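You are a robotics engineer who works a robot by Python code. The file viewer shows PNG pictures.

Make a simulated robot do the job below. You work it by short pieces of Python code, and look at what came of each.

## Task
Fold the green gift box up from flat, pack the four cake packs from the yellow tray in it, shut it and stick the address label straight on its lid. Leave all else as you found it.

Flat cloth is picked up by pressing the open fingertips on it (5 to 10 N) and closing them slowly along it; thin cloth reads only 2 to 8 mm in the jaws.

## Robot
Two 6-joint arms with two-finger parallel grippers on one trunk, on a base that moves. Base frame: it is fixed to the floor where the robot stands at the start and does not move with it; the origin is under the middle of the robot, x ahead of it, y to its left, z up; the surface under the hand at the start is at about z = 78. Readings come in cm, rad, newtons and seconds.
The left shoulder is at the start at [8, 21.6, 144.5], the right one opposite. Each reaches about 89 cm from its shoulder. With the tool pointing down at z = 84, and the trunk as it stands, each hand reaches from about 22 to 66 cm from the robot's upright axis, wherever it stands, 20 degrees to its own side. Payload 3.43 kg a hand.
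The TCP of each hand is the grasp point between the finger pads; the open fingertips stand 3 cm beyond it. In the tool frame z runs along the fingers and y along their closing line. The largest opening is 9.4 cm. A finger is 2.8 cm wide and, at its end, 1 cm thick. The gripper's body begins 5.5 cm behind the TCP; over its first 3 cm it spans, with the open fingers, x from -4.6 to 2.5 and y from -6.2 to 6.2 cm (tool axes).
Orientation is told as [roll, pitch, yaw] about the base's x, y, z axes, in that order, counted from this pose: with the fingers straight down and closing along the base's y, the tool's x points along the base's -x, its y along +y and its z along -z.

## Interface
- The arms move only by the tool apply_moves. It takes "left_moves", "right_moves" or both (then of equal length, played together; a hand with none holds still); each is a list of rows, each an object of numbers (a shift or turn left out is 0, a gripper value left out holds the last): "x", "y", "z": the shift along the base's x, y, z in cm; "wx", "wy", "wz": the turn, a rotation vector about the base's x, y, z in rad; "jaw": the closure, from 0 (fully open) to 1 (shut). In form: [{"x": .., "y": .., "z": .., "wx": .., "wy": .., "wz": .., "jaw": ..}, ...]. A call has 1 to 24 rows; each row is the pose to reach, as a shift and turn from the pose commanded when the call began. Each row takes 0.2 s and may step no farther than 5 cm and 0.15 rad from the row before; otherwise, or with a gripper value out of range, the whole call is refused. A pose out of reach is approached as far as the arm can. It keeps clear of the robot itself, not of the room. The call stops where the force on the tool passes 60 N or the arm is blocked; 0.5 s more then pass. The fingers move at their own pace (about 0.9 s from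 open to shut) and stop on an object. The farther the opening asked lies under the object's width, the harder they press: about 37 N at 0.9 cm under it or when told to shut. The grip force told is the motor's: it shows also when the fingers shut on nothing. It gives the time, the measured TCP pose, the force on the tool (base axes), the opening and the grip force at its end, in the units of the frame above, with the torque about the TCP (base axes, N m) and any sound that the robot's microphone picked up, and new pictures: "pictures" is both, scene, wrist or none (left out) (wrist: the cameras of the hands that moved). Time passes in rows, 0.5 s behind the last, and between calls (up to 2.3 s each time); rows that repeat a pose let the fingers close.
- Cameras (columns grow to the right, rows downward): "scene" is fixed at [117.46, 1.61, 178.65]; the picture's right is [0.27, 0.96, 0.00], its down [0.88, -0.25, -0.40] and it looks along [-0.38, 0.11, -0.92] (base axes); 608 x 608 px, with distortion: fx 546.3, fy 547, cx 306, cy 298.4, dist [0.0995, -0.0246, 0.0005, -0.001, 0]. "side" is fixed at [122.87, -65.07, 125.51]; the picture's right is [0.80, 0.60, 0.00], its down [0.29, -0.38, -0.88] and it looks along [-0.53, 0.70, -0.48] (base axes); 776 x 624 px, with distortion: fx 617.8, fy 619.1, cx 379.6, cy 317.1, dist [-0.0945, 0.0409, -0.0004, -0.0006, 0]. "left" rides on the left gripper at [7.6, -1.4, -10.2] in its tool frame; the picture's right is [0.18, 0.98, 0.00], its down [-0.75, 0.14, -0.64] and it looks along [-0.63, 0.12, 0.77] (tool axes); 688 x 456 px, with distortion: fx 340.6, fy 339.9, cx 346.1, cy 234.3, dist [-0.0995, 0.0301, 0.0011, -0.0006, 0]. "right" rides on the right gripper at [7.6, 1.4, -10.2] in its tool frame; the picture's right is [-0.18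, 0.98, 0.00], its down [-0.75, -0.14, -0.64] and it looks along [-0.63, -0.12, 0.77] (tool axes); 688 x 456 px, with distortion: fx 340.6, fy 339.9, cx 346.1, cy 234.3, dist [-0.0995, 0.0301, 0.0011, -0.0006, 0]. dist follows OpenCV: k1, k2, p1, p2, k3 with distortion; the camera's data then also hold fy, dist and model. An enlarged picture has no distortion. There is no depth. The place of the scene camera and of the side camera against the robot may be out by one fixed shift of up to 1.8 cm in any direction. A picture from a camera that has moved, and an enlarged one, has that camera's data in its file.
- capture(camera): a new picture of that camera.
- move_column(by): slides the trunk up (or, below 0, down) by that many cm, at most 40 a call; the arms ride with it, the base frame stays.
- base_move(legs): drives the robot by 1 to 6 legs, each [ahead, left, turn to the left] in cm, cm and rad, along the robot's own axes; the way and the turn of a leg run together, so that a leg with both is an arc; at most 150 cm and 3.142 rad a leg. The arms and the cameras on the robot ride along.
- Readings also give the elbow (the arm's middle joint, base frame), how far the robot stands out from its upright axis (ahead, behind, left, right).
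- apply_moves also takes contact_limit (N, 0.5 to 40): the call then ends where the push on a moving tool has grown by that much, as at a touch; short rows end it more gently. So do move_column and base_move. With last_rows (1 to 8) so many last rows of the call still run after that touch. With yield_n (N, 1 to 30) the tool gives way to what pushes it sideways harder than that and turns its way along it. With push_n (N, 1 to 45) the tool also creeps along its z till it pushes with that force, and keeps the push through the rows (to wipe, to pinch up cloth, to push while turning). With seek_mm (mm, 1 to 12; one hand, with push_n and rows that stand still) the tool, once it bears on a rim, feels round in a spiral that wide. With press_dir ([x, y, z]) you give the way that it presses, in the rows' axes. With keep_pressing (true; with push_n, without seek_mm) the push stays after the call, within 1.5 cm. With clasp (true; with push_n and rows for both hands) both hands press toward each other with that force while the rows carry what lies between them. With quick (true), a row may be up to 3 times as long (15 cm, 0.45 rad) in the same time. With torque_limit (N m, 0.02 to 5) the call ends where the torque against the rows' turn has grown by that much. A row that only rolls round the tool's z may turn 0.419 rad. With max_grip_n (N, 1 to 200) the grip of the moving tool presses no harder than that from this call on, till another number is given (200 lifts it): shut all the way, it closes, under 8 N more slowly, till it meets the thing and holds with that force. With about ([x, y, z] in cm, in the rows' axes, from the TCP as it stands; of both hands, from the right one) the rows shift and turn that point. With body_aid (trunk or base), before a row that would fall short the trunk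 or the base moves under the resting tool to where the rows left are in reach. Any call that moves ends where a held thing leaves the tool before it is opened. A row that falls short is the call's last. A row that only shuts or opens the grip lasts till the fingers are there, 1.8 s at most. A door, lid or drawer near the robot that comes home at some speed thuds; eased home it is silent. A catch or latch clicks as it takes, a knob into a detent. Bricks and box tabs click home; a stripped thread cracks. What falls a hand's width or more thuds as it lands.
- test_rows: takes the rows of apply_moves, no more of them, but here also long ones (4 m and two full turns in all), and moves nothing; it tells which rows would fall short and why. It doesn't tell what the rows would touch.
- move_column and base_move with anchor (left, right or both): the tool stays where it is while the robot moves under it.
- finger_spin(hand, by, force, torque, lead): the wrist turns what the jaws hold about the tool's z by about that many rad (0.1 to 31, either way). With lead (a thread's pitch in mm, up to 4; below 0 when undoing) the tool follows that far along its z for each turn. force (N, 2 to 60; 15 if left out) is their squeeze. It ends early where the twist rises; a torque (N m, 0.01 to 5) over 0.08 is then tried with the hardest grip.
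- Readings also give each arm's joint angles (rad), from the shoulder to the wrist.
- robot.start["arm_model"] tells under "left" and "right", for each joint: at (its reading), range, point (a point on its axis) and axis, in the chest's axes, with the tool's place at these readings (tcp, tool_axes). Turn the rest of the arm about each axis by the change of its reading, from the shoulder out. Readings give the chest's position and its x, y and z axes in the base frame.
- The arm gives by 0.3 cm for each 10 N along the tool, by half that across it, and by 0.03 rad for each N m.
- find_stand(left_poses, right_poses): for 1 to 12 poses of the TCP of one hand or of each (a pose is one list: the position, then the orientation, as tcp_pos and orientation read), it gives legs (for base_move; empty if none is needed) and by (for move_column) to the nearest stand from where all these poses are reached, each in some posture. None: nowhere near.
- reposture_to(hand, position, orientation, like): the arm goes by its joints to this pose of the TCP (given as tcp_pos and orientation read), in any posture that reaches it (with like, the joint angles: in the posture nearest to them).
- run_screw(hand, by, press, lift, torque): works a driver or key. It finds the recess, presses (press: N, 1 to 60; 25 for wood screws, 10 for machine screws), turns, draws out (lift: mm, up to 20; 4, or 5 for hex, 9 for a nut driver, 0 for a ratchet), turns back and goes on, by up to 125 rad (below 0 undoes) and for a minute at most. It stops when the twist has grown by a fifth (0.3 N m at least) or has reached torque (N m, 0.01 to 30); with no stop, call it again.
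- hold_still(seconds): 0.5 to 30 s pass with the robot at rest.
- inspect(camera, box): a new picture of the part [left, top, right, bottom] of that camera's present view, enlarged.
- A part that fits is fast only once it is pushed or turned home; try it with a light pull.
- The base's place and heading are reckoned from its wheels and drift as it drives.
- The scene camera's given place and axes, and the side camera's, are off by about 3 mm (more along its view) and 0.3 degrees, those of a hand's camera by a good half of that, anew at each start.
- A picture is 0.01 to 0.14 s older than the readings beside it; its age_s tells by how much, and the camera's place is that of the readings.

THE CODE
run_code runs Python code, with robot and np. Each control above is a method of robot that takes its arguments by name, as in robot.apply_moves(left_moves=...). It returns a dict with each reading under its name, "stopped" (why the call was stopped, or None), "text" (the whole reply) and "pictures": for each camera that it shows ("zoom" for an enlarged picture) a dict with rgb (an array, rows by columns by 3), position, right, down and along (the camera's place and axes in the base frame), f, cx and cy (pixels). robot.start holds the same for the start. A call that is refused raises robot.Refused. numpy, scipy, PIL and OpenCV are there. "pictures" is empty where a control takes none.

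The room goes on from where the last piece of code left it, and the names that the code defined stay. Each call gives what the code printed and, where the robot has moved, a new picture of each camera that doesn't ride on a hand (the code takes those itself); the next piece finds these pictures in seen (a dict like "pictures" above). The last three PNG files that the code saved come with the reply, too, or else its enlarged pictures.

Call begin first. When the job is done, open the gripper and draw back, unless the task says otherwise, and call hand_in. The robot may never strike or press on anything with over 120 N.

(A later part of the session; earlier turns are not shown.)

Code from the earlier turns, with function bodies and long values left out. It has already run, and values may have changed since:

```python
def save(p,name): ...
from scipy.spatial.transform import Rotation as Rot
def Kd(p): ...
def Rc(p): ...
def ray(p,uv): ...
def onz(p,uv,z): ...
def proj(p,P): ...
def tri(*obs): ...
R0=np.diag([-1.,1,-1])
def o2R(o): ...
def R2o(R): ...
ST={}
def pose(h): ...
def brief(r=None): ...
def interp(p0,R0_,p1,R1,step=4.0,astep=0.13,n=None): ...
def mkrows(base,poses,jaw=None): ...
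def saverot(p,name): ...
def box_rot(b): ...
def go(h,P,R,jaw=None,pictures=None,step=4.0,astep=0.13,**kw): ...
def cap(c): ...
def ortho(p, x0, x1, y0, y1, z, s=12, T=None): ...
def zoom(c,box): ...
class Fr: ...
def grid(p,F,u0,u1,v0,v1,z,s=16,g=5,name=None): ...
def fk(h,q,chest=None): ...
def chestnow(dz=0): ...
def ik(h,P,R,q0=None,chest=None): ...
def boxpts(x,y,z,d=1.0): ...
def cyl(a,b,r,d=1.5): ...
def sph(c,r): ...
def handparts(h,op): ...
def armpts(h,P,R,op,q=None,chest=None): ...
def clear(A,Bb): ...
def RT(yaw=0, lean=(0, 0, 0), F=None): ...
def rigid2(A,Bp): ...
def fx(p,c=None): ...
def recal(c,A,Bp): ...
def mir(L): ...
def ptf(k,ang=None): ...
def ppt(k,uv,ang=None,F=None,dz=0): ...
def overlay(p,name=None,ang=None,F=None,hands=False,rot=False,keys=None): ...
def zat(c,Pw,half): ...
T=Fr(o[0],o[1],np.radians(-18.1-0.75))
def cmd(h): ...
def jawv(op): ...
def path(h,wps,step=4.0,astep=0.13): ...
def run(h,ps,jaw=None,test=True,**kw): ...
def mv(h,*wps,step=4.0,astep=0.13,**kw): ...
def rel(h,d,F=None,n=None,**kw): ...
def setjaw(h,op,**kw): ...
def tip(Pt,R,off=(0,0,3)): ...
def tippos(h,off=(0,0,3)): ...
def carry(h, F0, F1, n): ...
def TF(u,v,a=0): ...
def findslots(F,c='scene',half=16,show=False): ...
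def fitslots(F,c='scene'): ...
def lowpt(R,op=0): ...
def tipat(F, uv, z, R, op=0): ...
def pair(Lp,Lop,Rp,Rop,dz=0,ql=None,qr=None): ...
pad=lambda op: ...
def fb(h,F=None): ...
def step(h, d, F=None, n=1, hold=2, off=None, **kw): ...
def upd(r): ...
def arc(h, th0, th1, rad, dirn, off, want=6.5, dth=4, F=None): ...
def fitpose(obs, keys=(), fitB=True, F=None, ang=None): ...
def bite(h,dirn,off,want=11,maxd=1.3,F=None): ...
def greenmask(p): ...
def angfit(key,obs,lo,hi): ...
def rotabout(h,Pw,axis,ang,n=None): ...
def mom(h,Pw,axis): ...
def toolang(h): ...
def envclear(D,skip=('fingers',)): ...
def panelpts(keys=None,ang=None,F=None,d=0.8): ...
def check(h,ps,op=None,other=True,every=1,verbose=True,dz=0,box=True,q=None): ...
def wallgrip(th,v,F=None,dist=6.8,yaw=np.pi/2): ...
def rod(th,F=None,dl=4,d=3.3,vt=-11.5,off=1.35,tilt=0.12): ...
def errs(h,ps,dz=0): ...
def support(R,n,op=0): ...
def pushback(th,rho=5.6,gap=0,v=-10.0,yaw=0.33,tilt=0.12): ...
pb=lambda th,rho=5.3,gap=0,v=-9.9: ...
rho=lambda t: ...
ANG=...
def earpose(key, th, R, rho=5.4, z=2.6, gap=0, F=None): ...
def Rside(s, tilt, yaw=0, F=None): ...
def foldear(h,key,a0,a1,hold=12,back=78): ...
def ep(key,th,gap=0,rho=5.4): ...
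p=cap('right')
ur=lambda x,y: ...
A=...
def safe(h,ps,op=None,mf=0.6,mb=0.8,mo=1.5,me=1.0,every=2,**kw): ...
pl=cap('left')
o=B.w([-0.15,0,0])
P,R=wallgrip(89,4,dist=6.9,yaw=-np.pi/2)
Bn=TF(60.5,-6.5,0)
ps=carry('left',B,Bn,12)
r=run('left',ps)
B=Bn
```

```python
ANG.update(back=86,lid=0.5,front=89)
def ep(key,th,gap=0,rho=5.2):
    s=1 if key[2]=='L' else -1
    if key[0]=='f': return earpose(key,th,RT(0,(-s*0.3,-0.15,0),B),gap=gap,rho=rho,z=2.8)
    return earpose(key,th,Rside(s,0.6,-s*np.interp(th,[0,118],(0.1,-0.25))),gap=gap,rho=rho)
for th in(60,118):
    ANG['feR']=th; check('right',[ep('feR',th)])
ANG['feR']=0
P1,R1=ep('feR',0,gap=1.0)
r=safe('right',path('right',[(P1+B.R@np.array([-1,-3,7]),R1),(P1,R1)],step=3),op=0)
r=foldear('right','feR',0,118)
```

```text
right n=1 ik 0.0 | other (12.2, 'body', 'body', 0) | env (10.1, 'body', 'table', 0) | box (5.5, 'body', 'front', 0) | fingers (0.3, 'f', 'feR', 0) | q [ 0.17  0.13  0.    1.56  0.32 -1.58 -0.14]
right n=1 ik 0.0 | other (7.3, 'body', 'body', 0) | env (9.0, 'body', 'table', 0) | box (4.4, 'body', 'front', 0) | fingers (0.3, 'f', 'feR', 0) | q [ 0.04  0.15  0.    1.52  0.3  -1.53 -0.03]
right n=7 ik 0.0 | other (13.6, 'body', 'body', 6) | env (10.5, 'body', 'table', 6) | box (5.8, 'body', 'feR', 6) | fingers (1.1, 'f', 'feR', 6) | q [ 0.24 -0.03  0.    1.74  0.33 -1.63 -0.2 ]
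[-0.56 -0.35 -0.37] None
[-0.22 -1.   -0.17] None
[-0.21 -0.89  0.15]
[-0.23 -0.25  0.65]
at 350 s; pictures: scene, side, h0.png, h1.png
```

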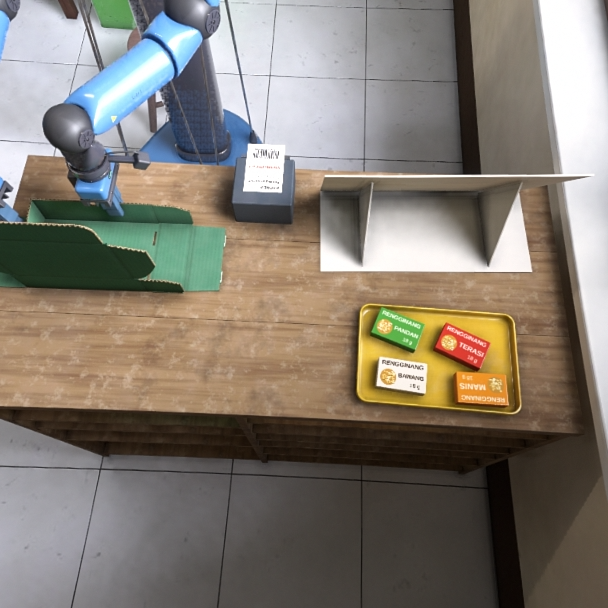

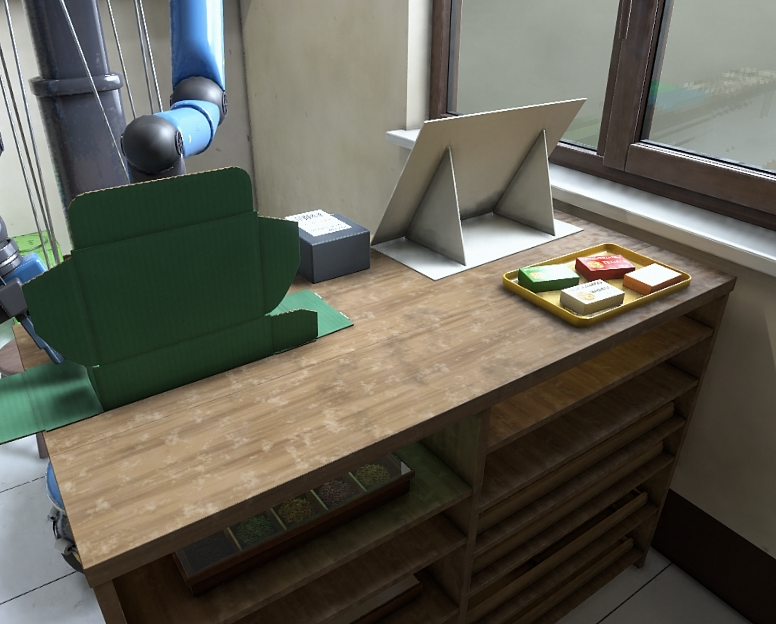

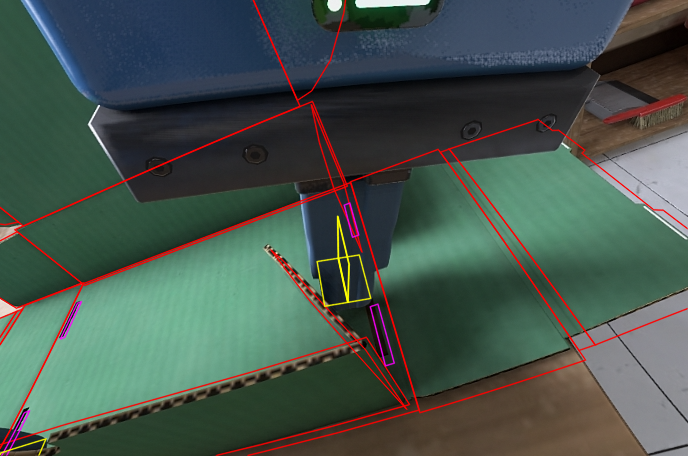

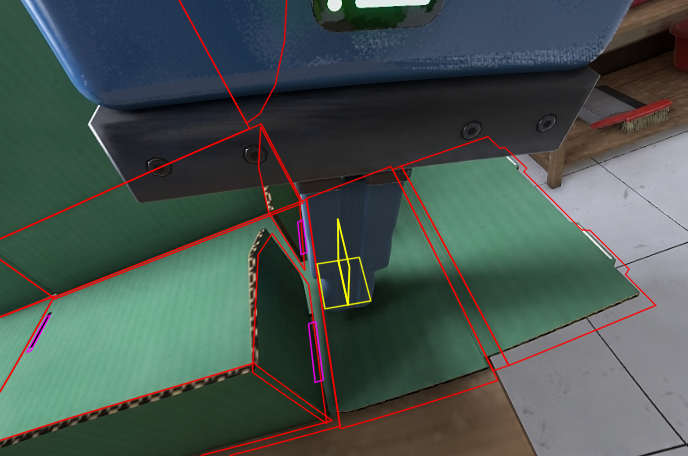

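```python
r=setjaw('left',3); r=rel('left',[0,0,6])
r=safe('left',path('left',[(B.w([-5,9,93]),RT(0,(-0.1,-0.15,0),B))]),op=9.4)
P,R=cmd('right')
r=safe('right',path('right',[(P+B.R@np.array([0,-2.5,2]),R),(B.w([-4,-16,90]),RT(0,(0.1,-0.1,0),B))],step=2),op=0,mf=0.3)
r=safe('right',path('right',[(B.w([-5,-12.9,91]),RT(0,(0.0,-0.05,0),B))]),op=9.4)
pr=cap('right'); pl=cap('left'); print(B.l(pr['position']),B.l(pl['position']))
overlay(pr,'r.png',rot=True); overlay(pl,'l.png',rot=True); grid(pr,B,-9,10,-27,2,78.3,36,g=2,name='g0.png');
```

```text
left n=13 ik 0.0 | other (12.8, 'fingers', 'body', 8) | env (12.8, 'fingers', 'printer', 12) | box (9.1, 'body', 'lid', 4) | fingers (4.5, 'f', 'front', 4) | q [-0.4   0.23  0.    1.74  0.04 -1.79  0.41]
right n=5 ik 0.0 | other (14.2, 'body', 'fingers', 4) | env (11.0, 'body', 'table', 0) | box (6.4, 'body', 'front', 0) | fingers (2.5, 'f', 'feR', 0) | q [ 0.06  0.17  0.    1.73  0.11 -1.8  -0.03]
right n=1 ik 0.0 | other (9.6, 'fingers', 'fingers', 0) | env (18.4, 'body', 'table', 0) | box (9.5, 'body', 'dustR', 0) | fingers (3.6, 'f', 'front', 0) | q [-0.06  0.17  0.    1.76 -0.   -1.88  0.07]
[-13.19 -11.43 100.86] [-14.1    8.47 102.27]
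at 357 s; pictures: scene, side, r.png, l.png, g0.png
```

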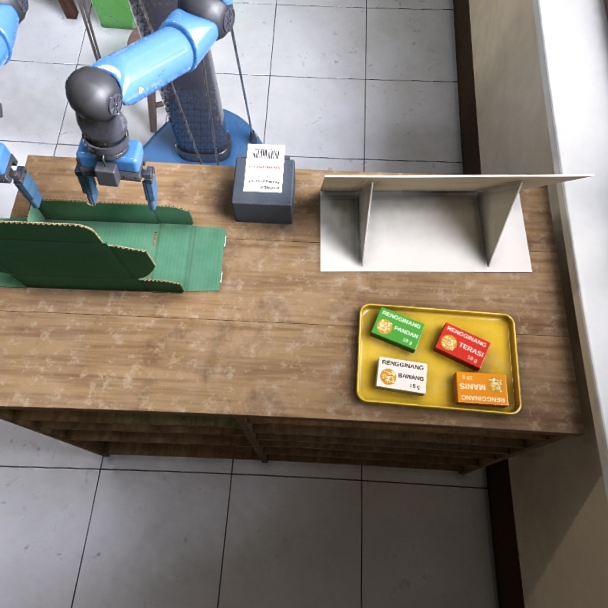

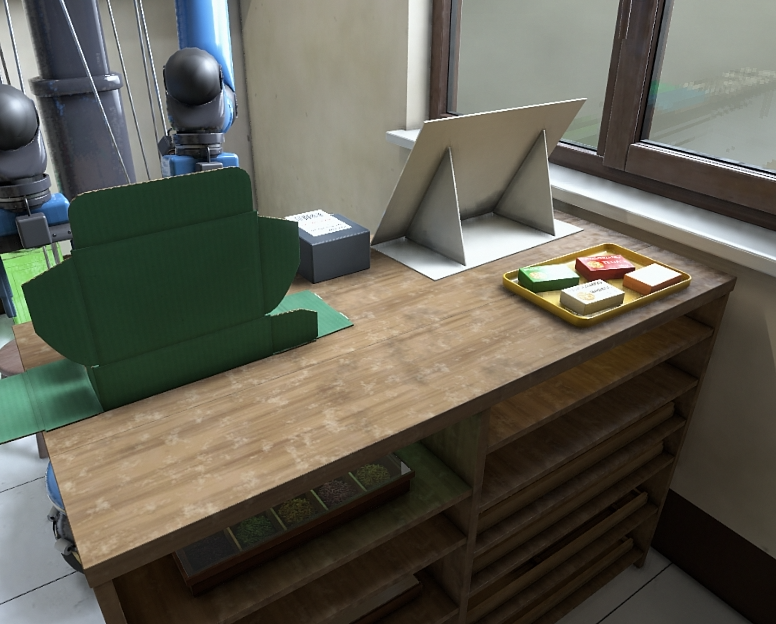

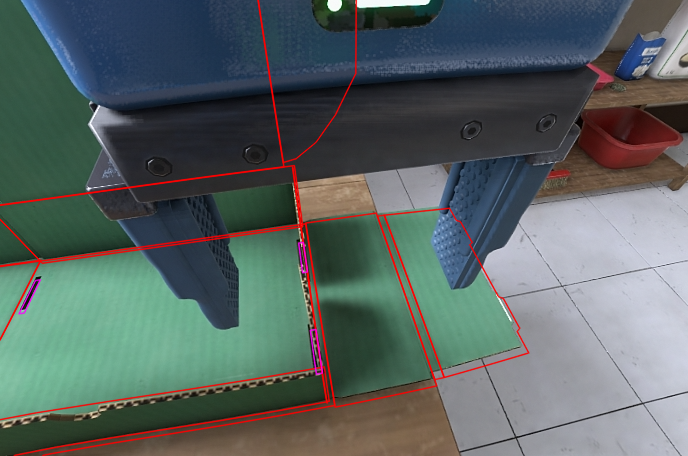

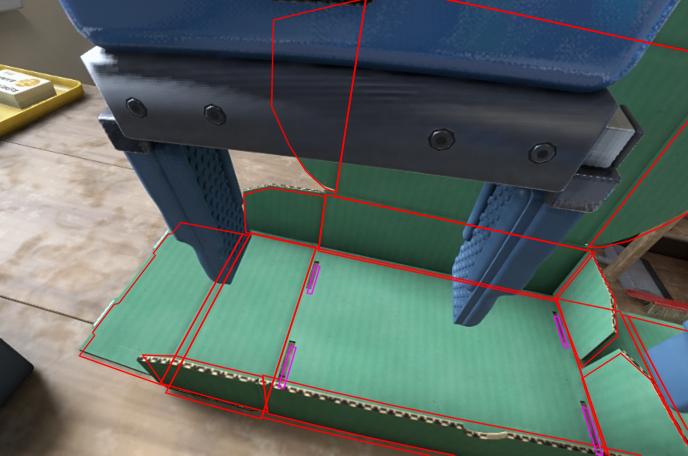

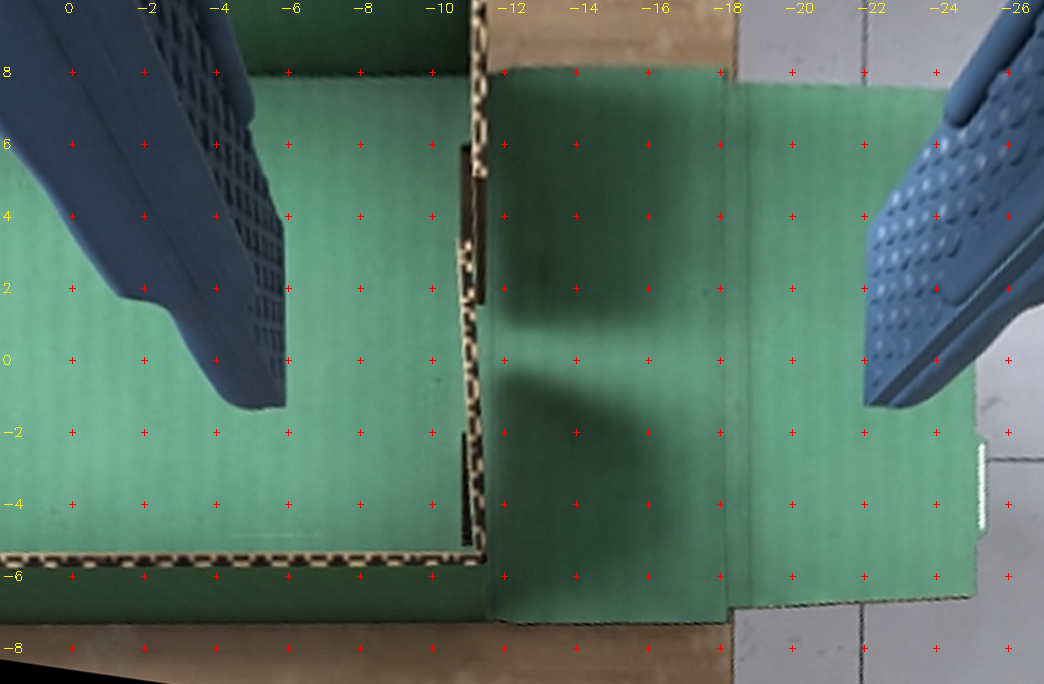

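```python
o=B.w([0.40,0.12,0]); B=Fr(o[0],o[1],B.a); ANG.update(front=85.5,back=86,feR=92,beR=90)
def chain(al,be):
    e=lambda a:np.array([np.cos(np.radians(a)),np.sin(np.radians(a))])
    H2=np.array([11.8,0])+6.55*e(al)+0.65*e(al+be/2); return H2,e(al+be),e(al+be+90)
def sidepose(s,al,be,lam,op,ov=2.0,gap=0,back=0.15,u=0.0,F=None):
    F=F or B; H2,e,n=chain(al,be); phi=al+be; L=np.radians(lam)
    ax=np.array([np.sin(L),np.cos(L)]); inw=np.array([-np.cos(L),np.sin(L)])
    if phi<90-lam: C=H2+6.3*e-0.15*n-ov*ax-inw*(0.43+gap)
    else: C=H2+(6.3-ov)*e-n*(0.15+gap+0.43*abs(inw@n)+1.1*np.sin(back)*abs(ax@n))
    R=F.R@Rot.from_rotvec([-s*L,0,0]).as_matrix()@Rot.from_rotvec([0,-back,0]).as_matrix()@R0
    return tip(F.w([u,s*C[0],78.15+C[1]]),R,(0,-s*(op/2+0.43),3)),R
def setside(n,al,be): ANG['out'+n]=al; ANG['top'+n]=be/2; ANG['in'+n]=be/2
KEY=[(0,0,40),(8,15,40),(30,22,40),(60,22,33),(90,22,25),(90,55,18),(90,90,12)]
for al,be,lam in KEY:
    setside('R',al,be); print(al,be,end=' '); check('right',[sidepose(-1,al,be,lam,5.2)],op=5.2,dz=-4,other=False)
setside('R',0,0)
Rh=RT(0,(-0.25,-0.12,0),B); PL=tipat(B,(0,4),78.3,Rh)
check('left',[(PL,Rh)],op=0,dz=-4,other=False)
print(pair((PL,Rh),0,sidepose(-1,90,90,12,5.2),5.2,-4))
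```

```text
0 0 right n=1 ik 0.0 | other (1000000000.0,) | env (11.4, 'body', 'table', 0) | box (5.7, 'body', 'inR', 0) | fingers (0.1, 'f', 'inR', 0) | q [ 0.54  0.54  0.    0.71  0.67 -1.51 -0.61]
8 15 right n=1 ik 0.0 | other (1000000000.0,) | env (13.2, 'body', 'table', 0) | box (5.7, 'body', 'inR', 0) | fingers (0.0, 'f', 'inR', 0) | q [ 0.53  0.47  0.    0.95  0.68 -1.64 -0.5 ]
30 22 right n=1 ik 0.0 | other (1000000000.0,) | env (15.3, 'body', 'table', 0) | box (5.8, 'body', 'inR', 0) | fingers (0.1, 'f', 'inR', 0) | q [ 0.48  0.39  0.    1.23  0.7  -1.77 -0.33]
60 22 right n=1 ik 0.0 | other (1000000000.0,) | env (16.2, 'body', 'table', 0) | box (6.2, 'body', 'inR', 0) | fingers (0.0, 'f', 'inR', 0) | q [ 0.36  0.32  0.    1.52  0.62 -1.84 -0.14]
90 22 right n=1 ik 0.0 | other (1000000000.0,) | env (15.7, 'body', 'table', 0) | box (5.7, 'body', 'dustR', 0) | fingers (0.2, 'f', 'inR', 0) | q [ 0.17  0.28  0.    1.67  0.47 -1.83  0.02]
90 55 right n=1 ik 0.0 | other (1000000000.0,) | env (15.2, 'body', 'table', 0) | box (5.6, 'body', 'dustR', 0) | fingers (0.3, 'f', 'inR', 0) | q [ 0.06  0.26  0.    1.69  0.33 -1.8   0.07]
90 90 right n=1 ik 0.0 | other (1000000000.0,) | env (13.7, 'body', 'table', 0) | box (5.4, 'body', 'dustR', 0) | fingers (0.2, 'f', 'inR', 0) | q [-0.01  0.25  0.    1.66  0.21 -1.75  0.09]
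left n=1 ik 0.0 | other (1000000000.0,) | env (7.3, 'body', 'table', 0) | box (4.0, 'cam', 'front', 0) | fingers (0.3, 'f', 'base', 0) | q [-0.38  0.36  0.    1.3   0.19 -1.46  0.37]
err 0.00 0.00 clear (7.6, 'body', 'fingers') ql [-0.38  0.36  0.    1.3   0.19 -1.46  0.37] qr [-0.01  0.25  0.    1.66  0.21 -1.75  0.09] lowL {'body': 85.3, 'cam': 88.4, 'wrist': 92.0, 'fore': 96.8}
at 357 s; pictures: none, as the robot has not moved
```

```python
r=safe('right',path('right',[(B.w([-2,-24,92]),RT(0,(0.4,-0.15,0),B))]),op=5.2)
r=upd(robot.move_column(by=-4))
def hold(h,uv,R,op=0,N=20,above=None):
    P=tipat(B,uv,78.3,R,op)
    wps=([(above,R)] if above is not None else [])+[(P+[0,0,8.5],R),(P+[0,0,0.7],R)]
    if abs(ST[h+'_opening']-op)>0.3: setjaw(h,op)
    safe(h,path(h,wps,step=3),op=op,mf=0.5)
    r=rel(h,[0,0,-1.2],n=6,contact_limit=4)
    r=upd(robot.apply_moves(**{h+'_moves':[{}]*8},push_n=N,press_dir=[0,0,-1],keep_pressing=True)); print('hold',B.l(tippos(h,lowpt(R,op)[0])),fb(h))
hold('left',(0,4),Rh)
P,R=sidepose(-1,0,0,40,5.2,gap=0.8)
r=safe('right',path('right',[(P-R[:,2]*5+B.R@np.array([0,-1.5,0]),R),(P,R)],step=2.5),op=5.2,mf=0.4)
overlay(cap('right'),'h0.png',rot=True,hands=True)
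def sidepath(s,keys,op=5.2,n=6,**kw):
    out=[]
    for a,b in zip(keys[:-1],keys[1:]):
        for t in np.arange(1,n+1)/n: out.append(sidepose(s,*(np.array(a)*(1-t)+np.array(b)*t),op,**kw))
    return out
for k in(KEY[0:2],KEY[1:3],KEY[2:4]):
    ps=sidepath(-1,k); r=run('right',ps+[ps[-1]]*2); print(k[-1],fb('right'),r['stopped'],fb('left'))
setside('R',60,22)
overlay(cap('right'),'h1.png',rot=True,hands=True); overlay(zat('side',B.w([0,-15,86]),14),'z1.png',hands=True);
```

```text
right n=4 ik 0.0 | other (14.1, 'body', 'fingers', 0) | env (18.2, 'body', 'table', 0) | box (9.4, 'body', 'dustR', 0) | fingers (3.9, 'f', 'feR', 0) | q [ 0.37  0.29  0.    1.58  0.44 -1.84 -0.24]
left n=6 ik 0.0 | other (20.5, 'body', 'fingers', 5) | env (8.0, 'body', 'table', 5) | box (4.7, 'cam', 'front', 5) | fingers (0.9, 'f', 'base', 5) | q [-0.38  0.35  0.    1.33  0.19 -1.48  0.38]
hold [-1.27  4.97 78.17] [-2.45  1.86 17.02]
right n=9 ik 0.0 | other (22.1, 'fingers', 'body', 0) | env (11.7, 'body', 'table', 8) | box (5.7, 'body', 'inR', 8) | fingers (0.7, 'f', 'inR', 8) | q [ 0.55  0.59  0.    0.59  0.67 -1.47 -0.66]
(8, 15, 40) [ 0.98 -3.22  0.27] None [-3.4   2.28 20.38]
(30, 22, 40) [-0.73 -0.56 -0.84] None [-3.43  1.77 20.83]
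(60, 22, 33) [-0.28 -1.22  0.37] None [-2.96  2.1  20.47]
at 377 s; pictures: scene, side, h0.png, h1.png, z1.png
```

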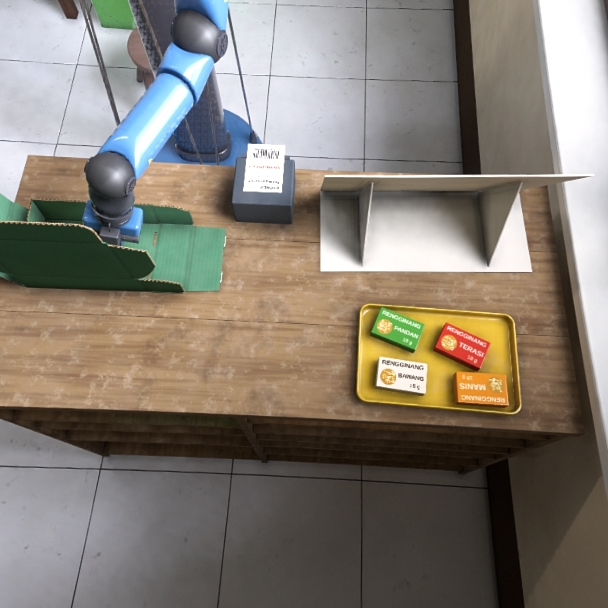

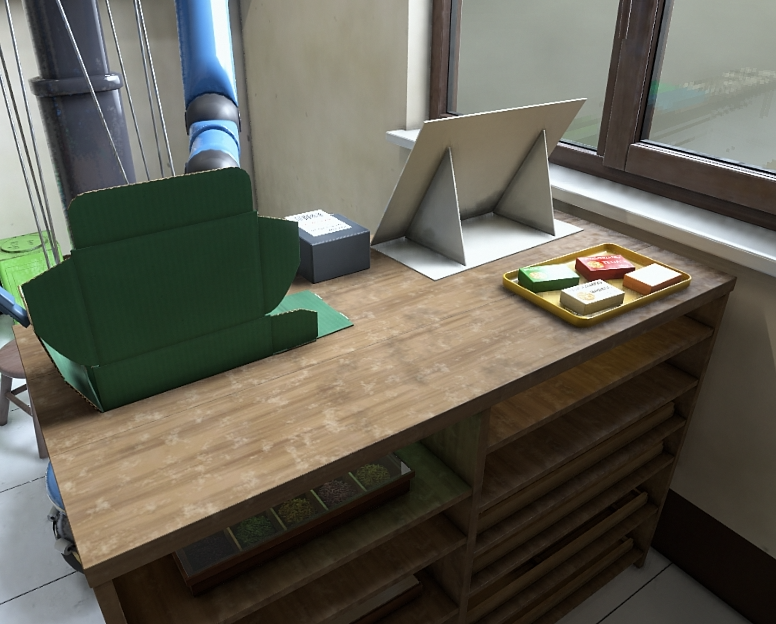

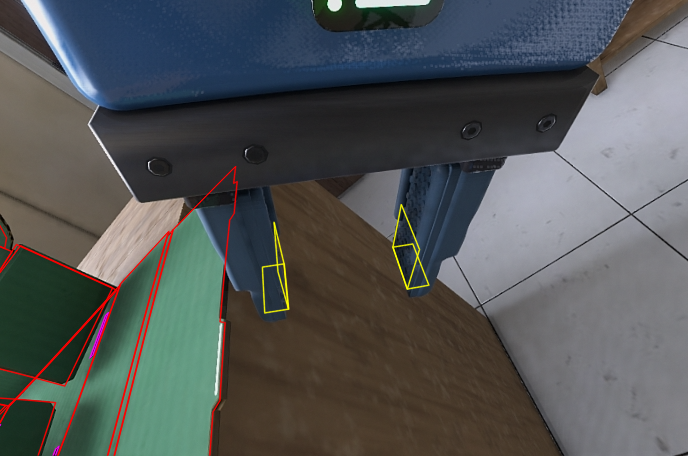

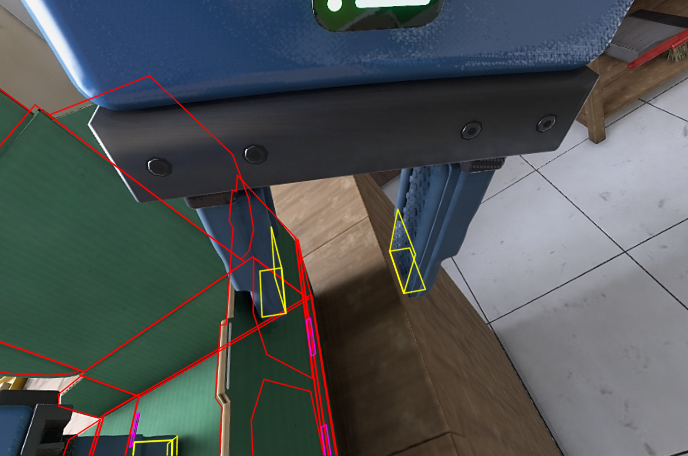

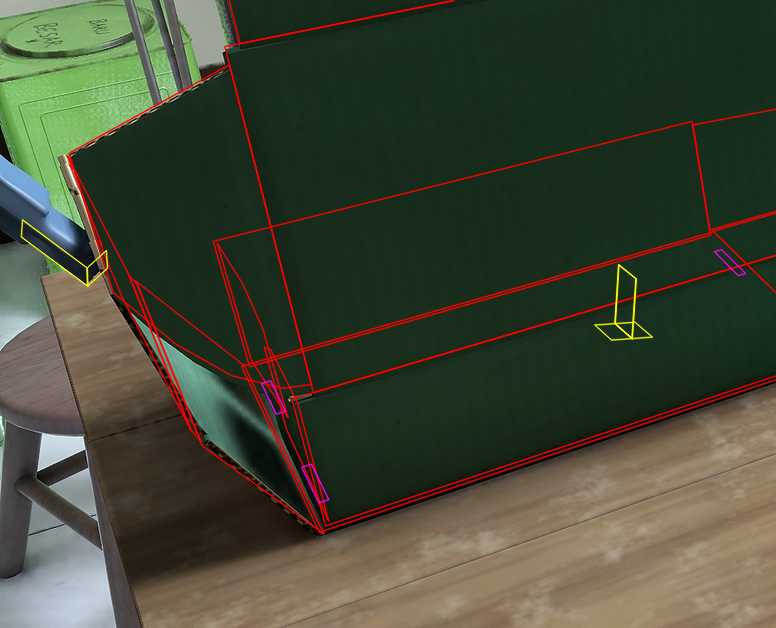

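```python
for i,k in enumerate((KEY[3:5],KEY[4:6],KEY[5:7])):
    ps=sidepath(-1,k); r=run('right',ps+[ps[-1]]*2,contact_limit=10); print(k[-1],fb('right'),r['stopped'],fb('left'))
    setside('R',*k[-1][:2])
    if i!=1: overlay(cap('right'),f'h{i}.png',rot=True,hands=True)
    if r['stopped']: break
overlay(zat('side',B.w([0,-12,84]),10),'z1.png',hands=True);
```

```text
(90, 22, 25) [-0.33 -2.06 -0.43] None [-2.36  1.67 20.47]
(90, 55, 18) [-0.04 -2.49  1.12] None [-3.02  2.07 20.35]
(90, 90, 12) [-0.33 -1.62  1.94] None [-3.04  1.65 20.3 ]
at 384 s; pictures: scene, side, h0.png, h2.png, z1.png
```

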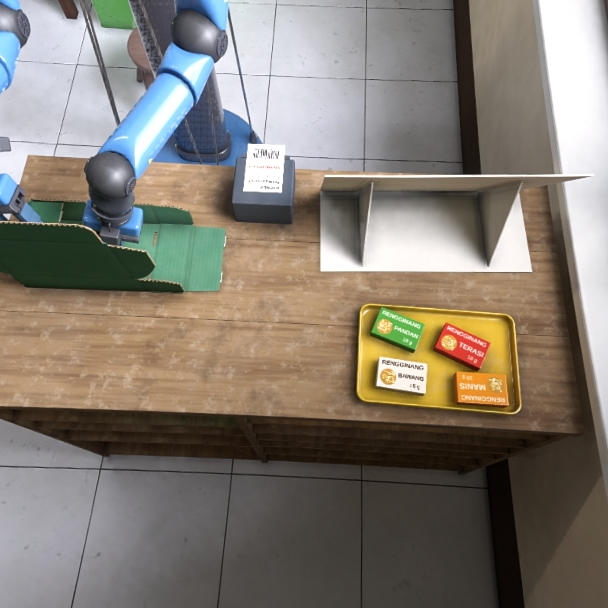

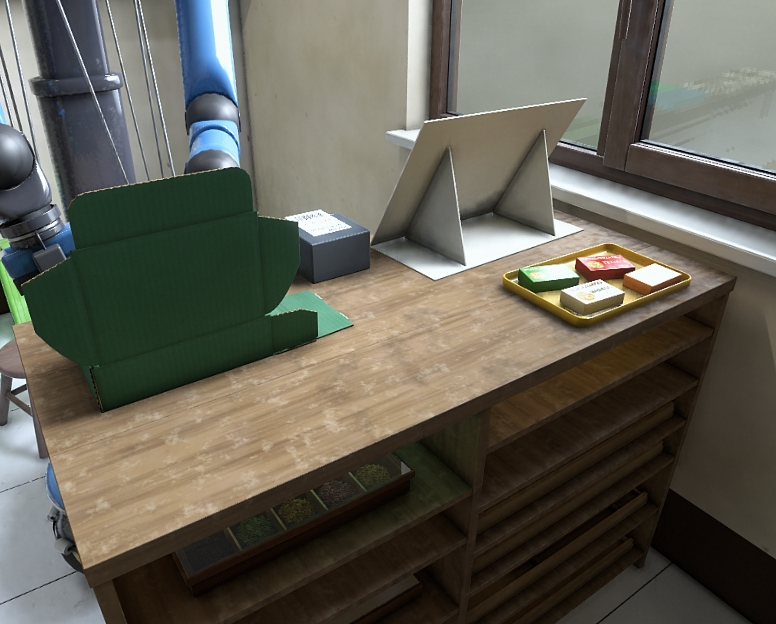

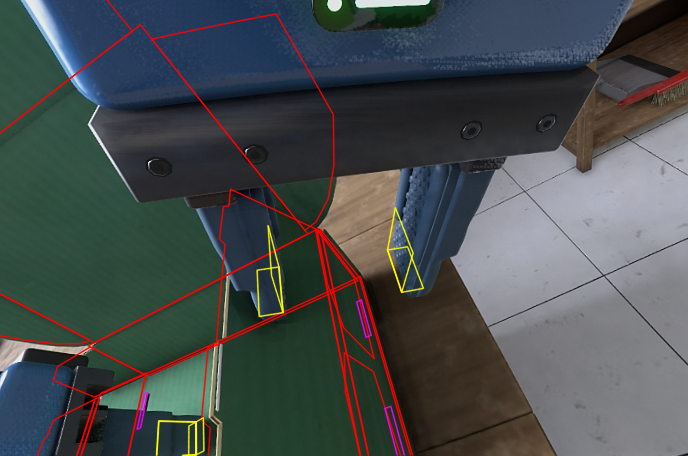

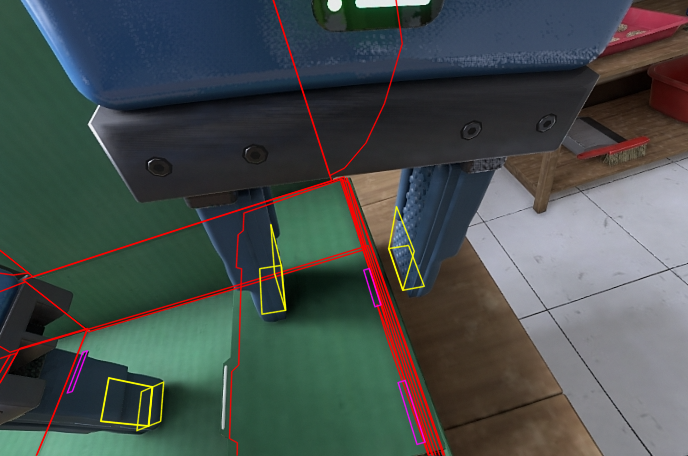

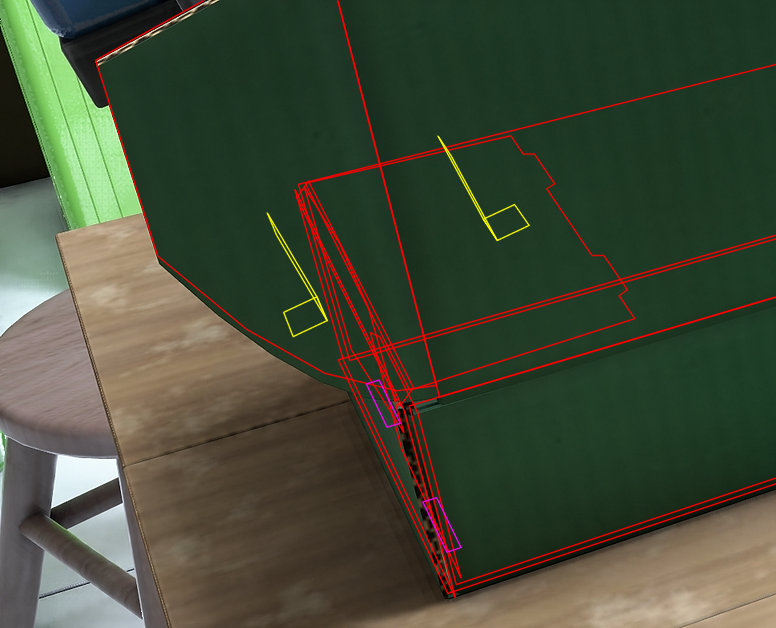

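```python
def straddle(s,w,h,lam,op,back=0.15,u=0.0,F=None):
    # outer finger's pad tip at (w,h)
    F=F or B
    R=F.R@Rot.from_rotvec([-s*np.radians(lam),0,0]).as_matrix()@Rot.from_rotvec([0,-back,0]).as_matrix()@R0
    return tip(F.w([u,s*w,78.15+h]),R,(0,s*op/2,3)),R
def says(r): return [l for l in r['text'].split('\n') if not any(l.startswith(x) for x in('left_','right_','time_s','trunk travel','robot x','stands out','chest ','left joints','right joints'))]
def rollover(h,s):
    def g(w,hh,lam,op):
        ps=path(h,[straddle(s,w,hh,lam,op)],step=0.4,astep=0.03); r=run(h,ps+[ps[-1]]*2,contact_limit=14); print((w,hh,op),fb(h),ST[h+'_opening'],ST[h+'_grip_force'],says(r)); return r['stopped']
    if g(12.2,4.9,8,5.2): return
    if g(12.6,4.9,8,5.2): return
    setjaw(h,4.2)
    if g(12.15,3.5,4,4.2): return
    if g(12.6,3.5,4,4.2): return
    setjaw(h,3.2)
    if g(12.2,2.9,1,3.2): return
rollover('right',-1)
setside('R',90,150)
overlay(cap('right'),'h0.png',rot=True,hands=True); overlay(cap('left'),'h1.png',rot=True,hands=True); saverot(cap('right'),'h2.png')
```

```text
(12.2, 4.9, 5.2) [ 0.59 -0.34  1.83] 5.19 0.4 []
(12.6, 4.9, 5.2) [-1.39  0.73  1.85] 5.19 0.5 []
(12.15, 3.5, 4.2) [0.62 1.51 2.73] 4.26 0.7 []
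(12.6, 3.5, 4.2) [0.29 2.74 1.53] 4.28 1.5 []
(12.2, 2.9, 3.2) [ 0.41 -1.58  2.58] 2.38 5.8 []
at 393 s; pictures: scene, side, h0.png, h1.png, h2.png
```

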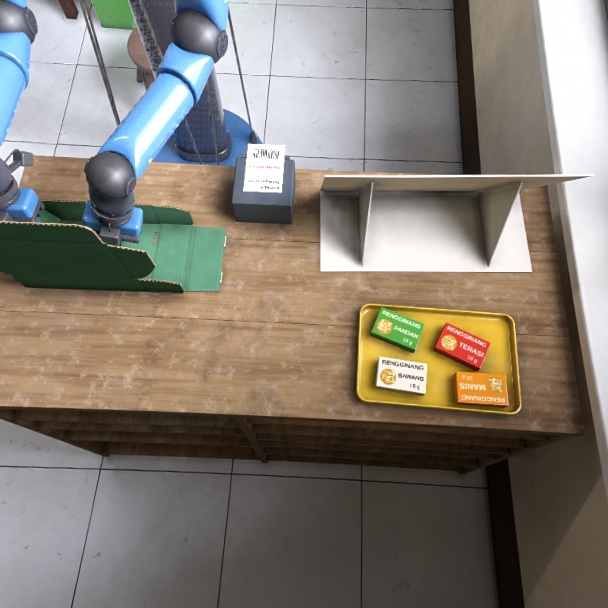

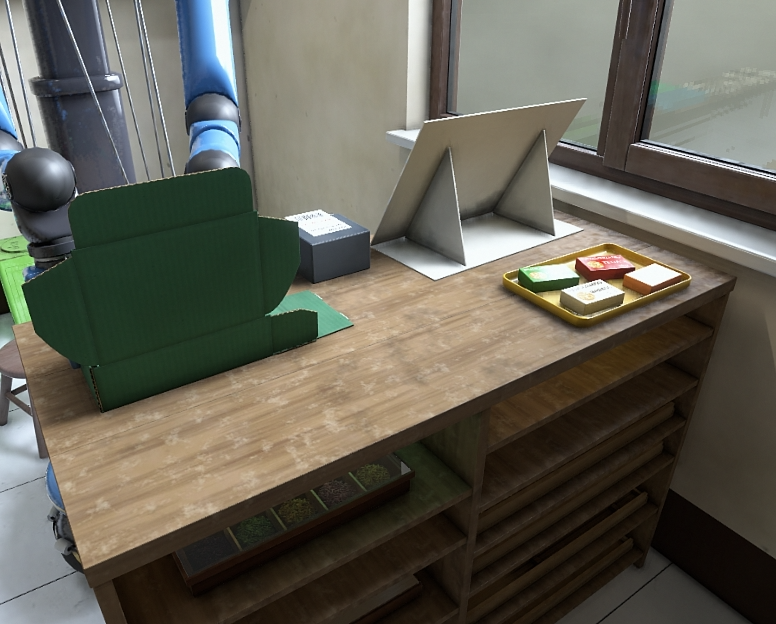

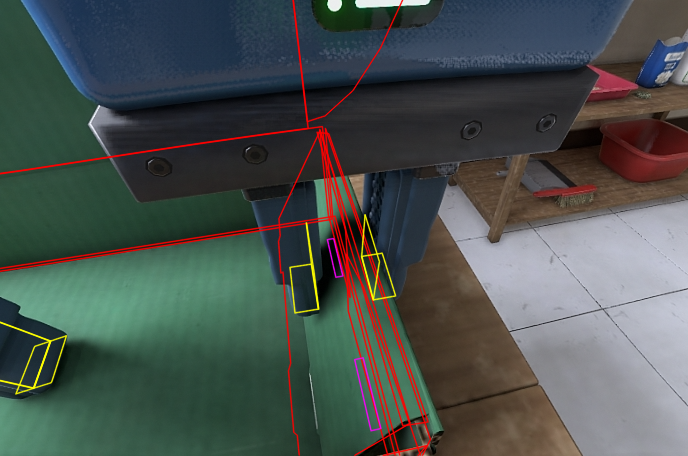

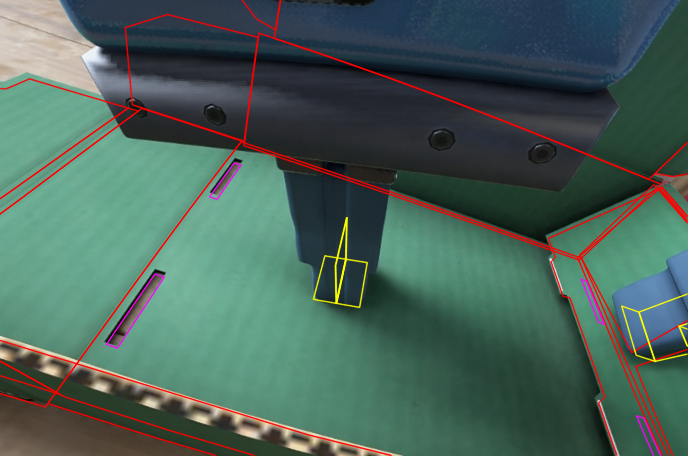

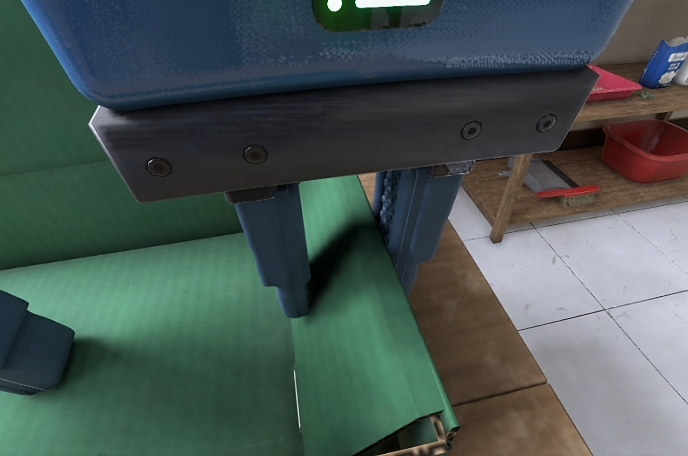

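```python
r=rel('left',[0,0,1.5]); print(fb('right'),ST['right_opening'],ST['right_grip_force'])
r=setjaw('right',0,max_grip_n=15); print(fb('right'),ST['right_opening'],ST['right_grip_force'],says(r))
r=upd(robot.hold_still(seconds=1)); print(fb('right'),ST['right_opening'],ST['right_grip_force'],says(r))
saverot(cap('right'),'h0.png'); saverot(robot.inspect(camera='left',box=[0,0,240,270])['pictures']['zoom'],'h1.png'); saverot(robot.inspect(camera='right',box=[200,0,420,146])['pictures']['zoom'],'h2.png')
```

```text
[ 0.54 -0.34  0.6 ] 3.18 1.2
[-0.04 -0.36  0.84] 2.35 13.1 []
[ 0.38 -0.32  1.48] 2.35 13.1 []
at 397 s; pictures: scene, side, h0.png, h1.png, h2.png
```

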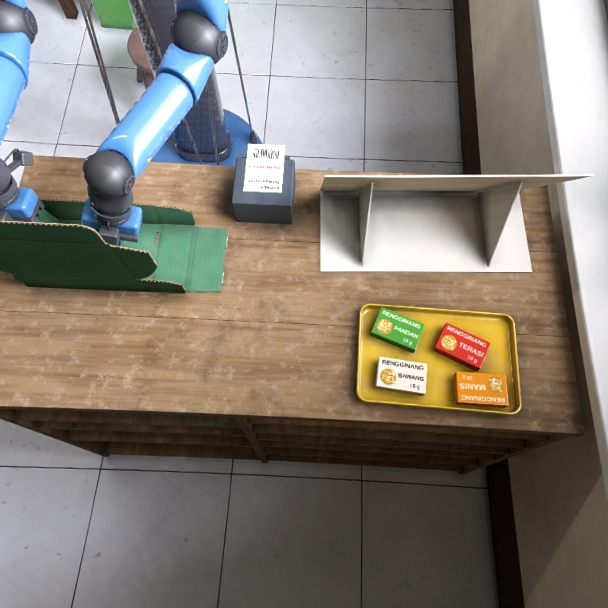

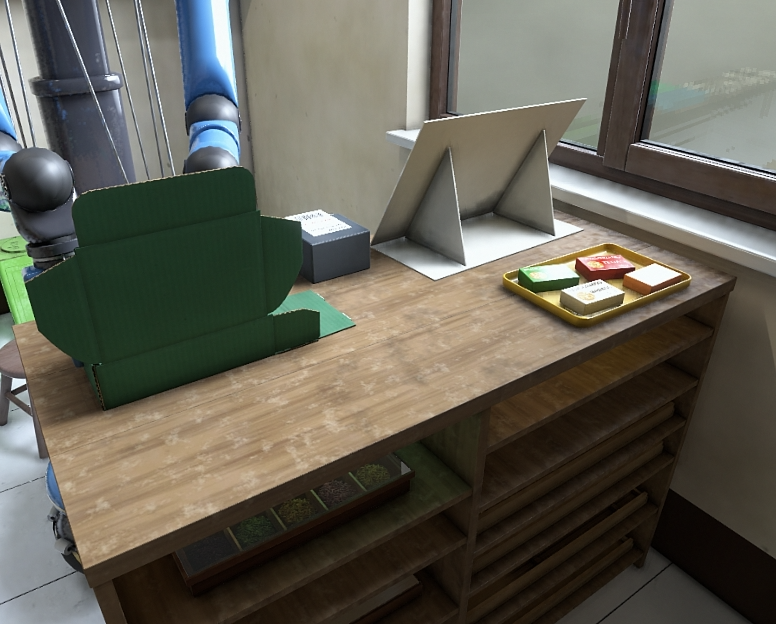

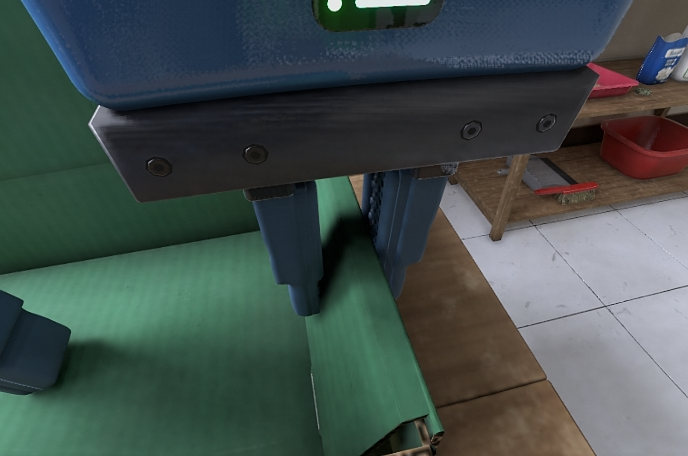

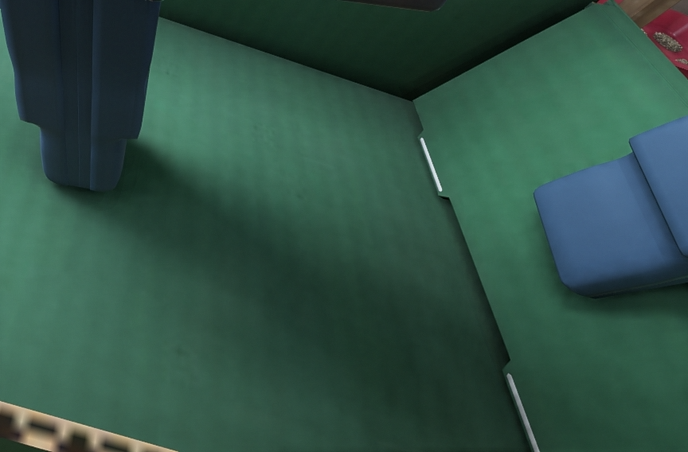

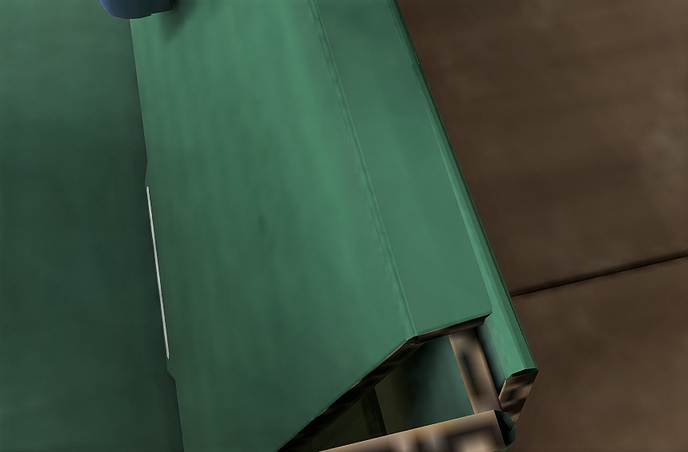

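```python
for g in(22,30,40):
    r=upd(robot.apply_moves(right_moves=[dict(jaw=1.0)]*5,max_grip_n=g)); print(g,fb('right'),ST['right_opening'],ST['right_grip_force'],says(r))
    if ST['right_opening']<1.5: break
saverot(cap('right'),'h0.png'); saverot(robot.inspect(camera='left',box=[0,0,240,270])['pictures']['zoom'],'h1.png'); saverot(robot.inspect(camera='right',box=[200,0,420,146])['pictures']['zoom'],'h2.png')
```

```text
22 [ 0.28 -0.26  2.14] 2.17 21.1 []
30 [-0.08  0.23  3.31] 2.09 25.2 []
40 [-0.13  0.07  3.79] 1.89 31.8 []
at 400 s; pictures: scene, side, h0.png, h1.png, h2.png
```

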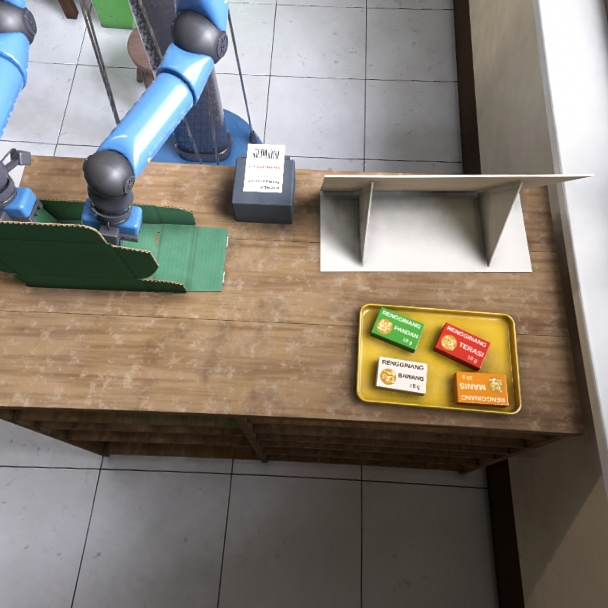

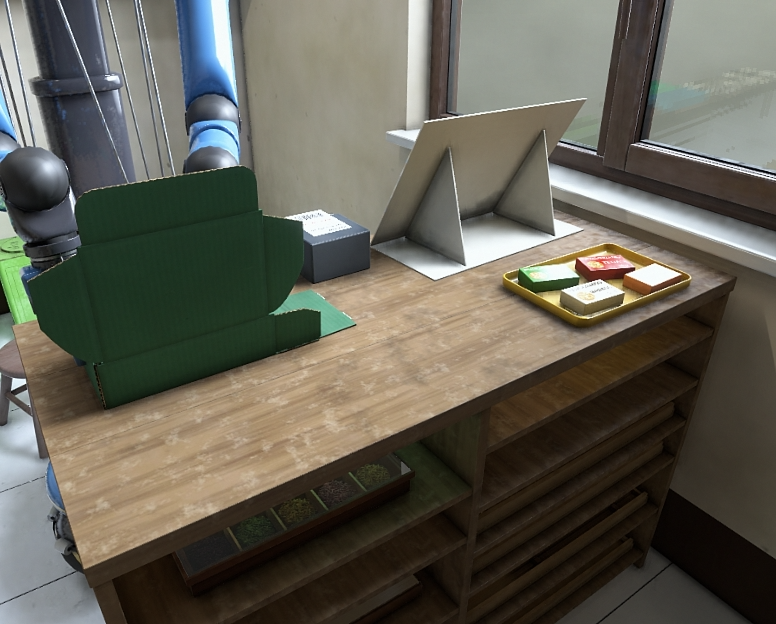

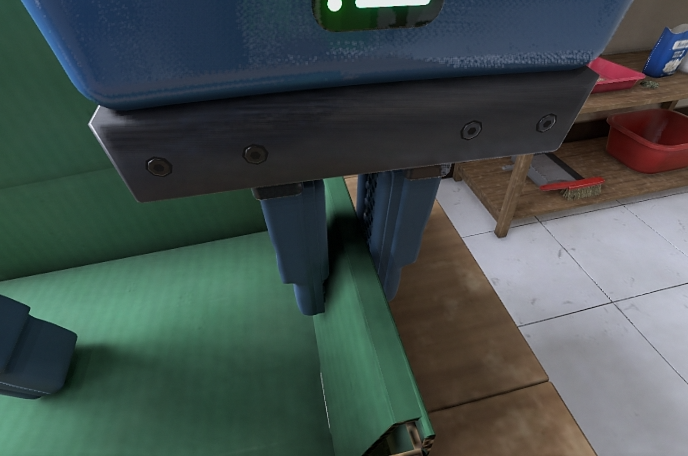

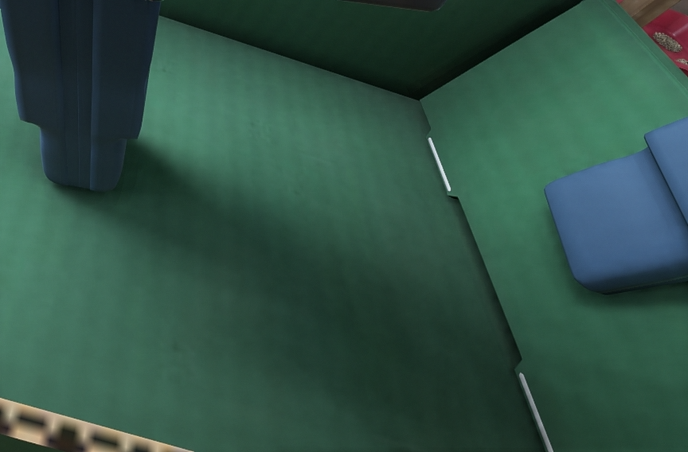

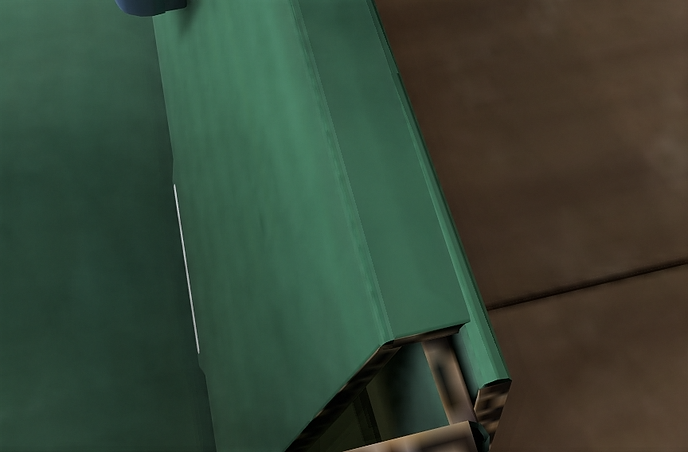

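```python
r=upd(robot.apply_moves(right_moves=[dict(jaw=1.0)]*5,max_grip_n=200)); print(fb('right'),ST['right_opening'],ST['right_grip_force'],says(r))
if ST['right_opening']>1.5:
    r=setjaw('right',3.0); print(fb('right'),ST['right_opening'],ST['right_grip_force'])
    r=rel('right',[0,0.15,-1.5],F=B,n=5,contact_limit=12); print(fb('right'),ST['right_opening'],ST['right_grip_force'],says(r),B.l(tippos('right')))
    r=setjaw('right',0); print(fb('right'),ST['right_opening'],ST['right_grip_force'],says(r))
    r=upd(robot.apply_moves(right_moves=[dict(jaw=1.0)]*5)); print(fb('right'),ST['right_opening'],ST['right_grip_force'],says(r))
saverot(cap('right'),'h0.png'); saverot(robot.inspect(camera='left',box=[0,0,240,270])['pictures']['zoom'],'h1.png'); saverot(robot.inspect(camera='right',box=[200,0,420,146])['pictures']['zoom'],'h2.png')
```

```text
[-0.21 -0.49  4.36] 1.88 31.3 []
[-0.34 -0.16  1.13] 3.02 0.3
[0.75 0.89 0.8 ] 3.02 0.1 [] [ -0.11 -10.28  79.67]
[0.02 0.41 1.26] 1.62 36.7 []
[ 0.4  -0.4   2.66] 1.65 36.8 []
at 406 s; pictures: scene, side, h0.png, h1.png, h2.png
```

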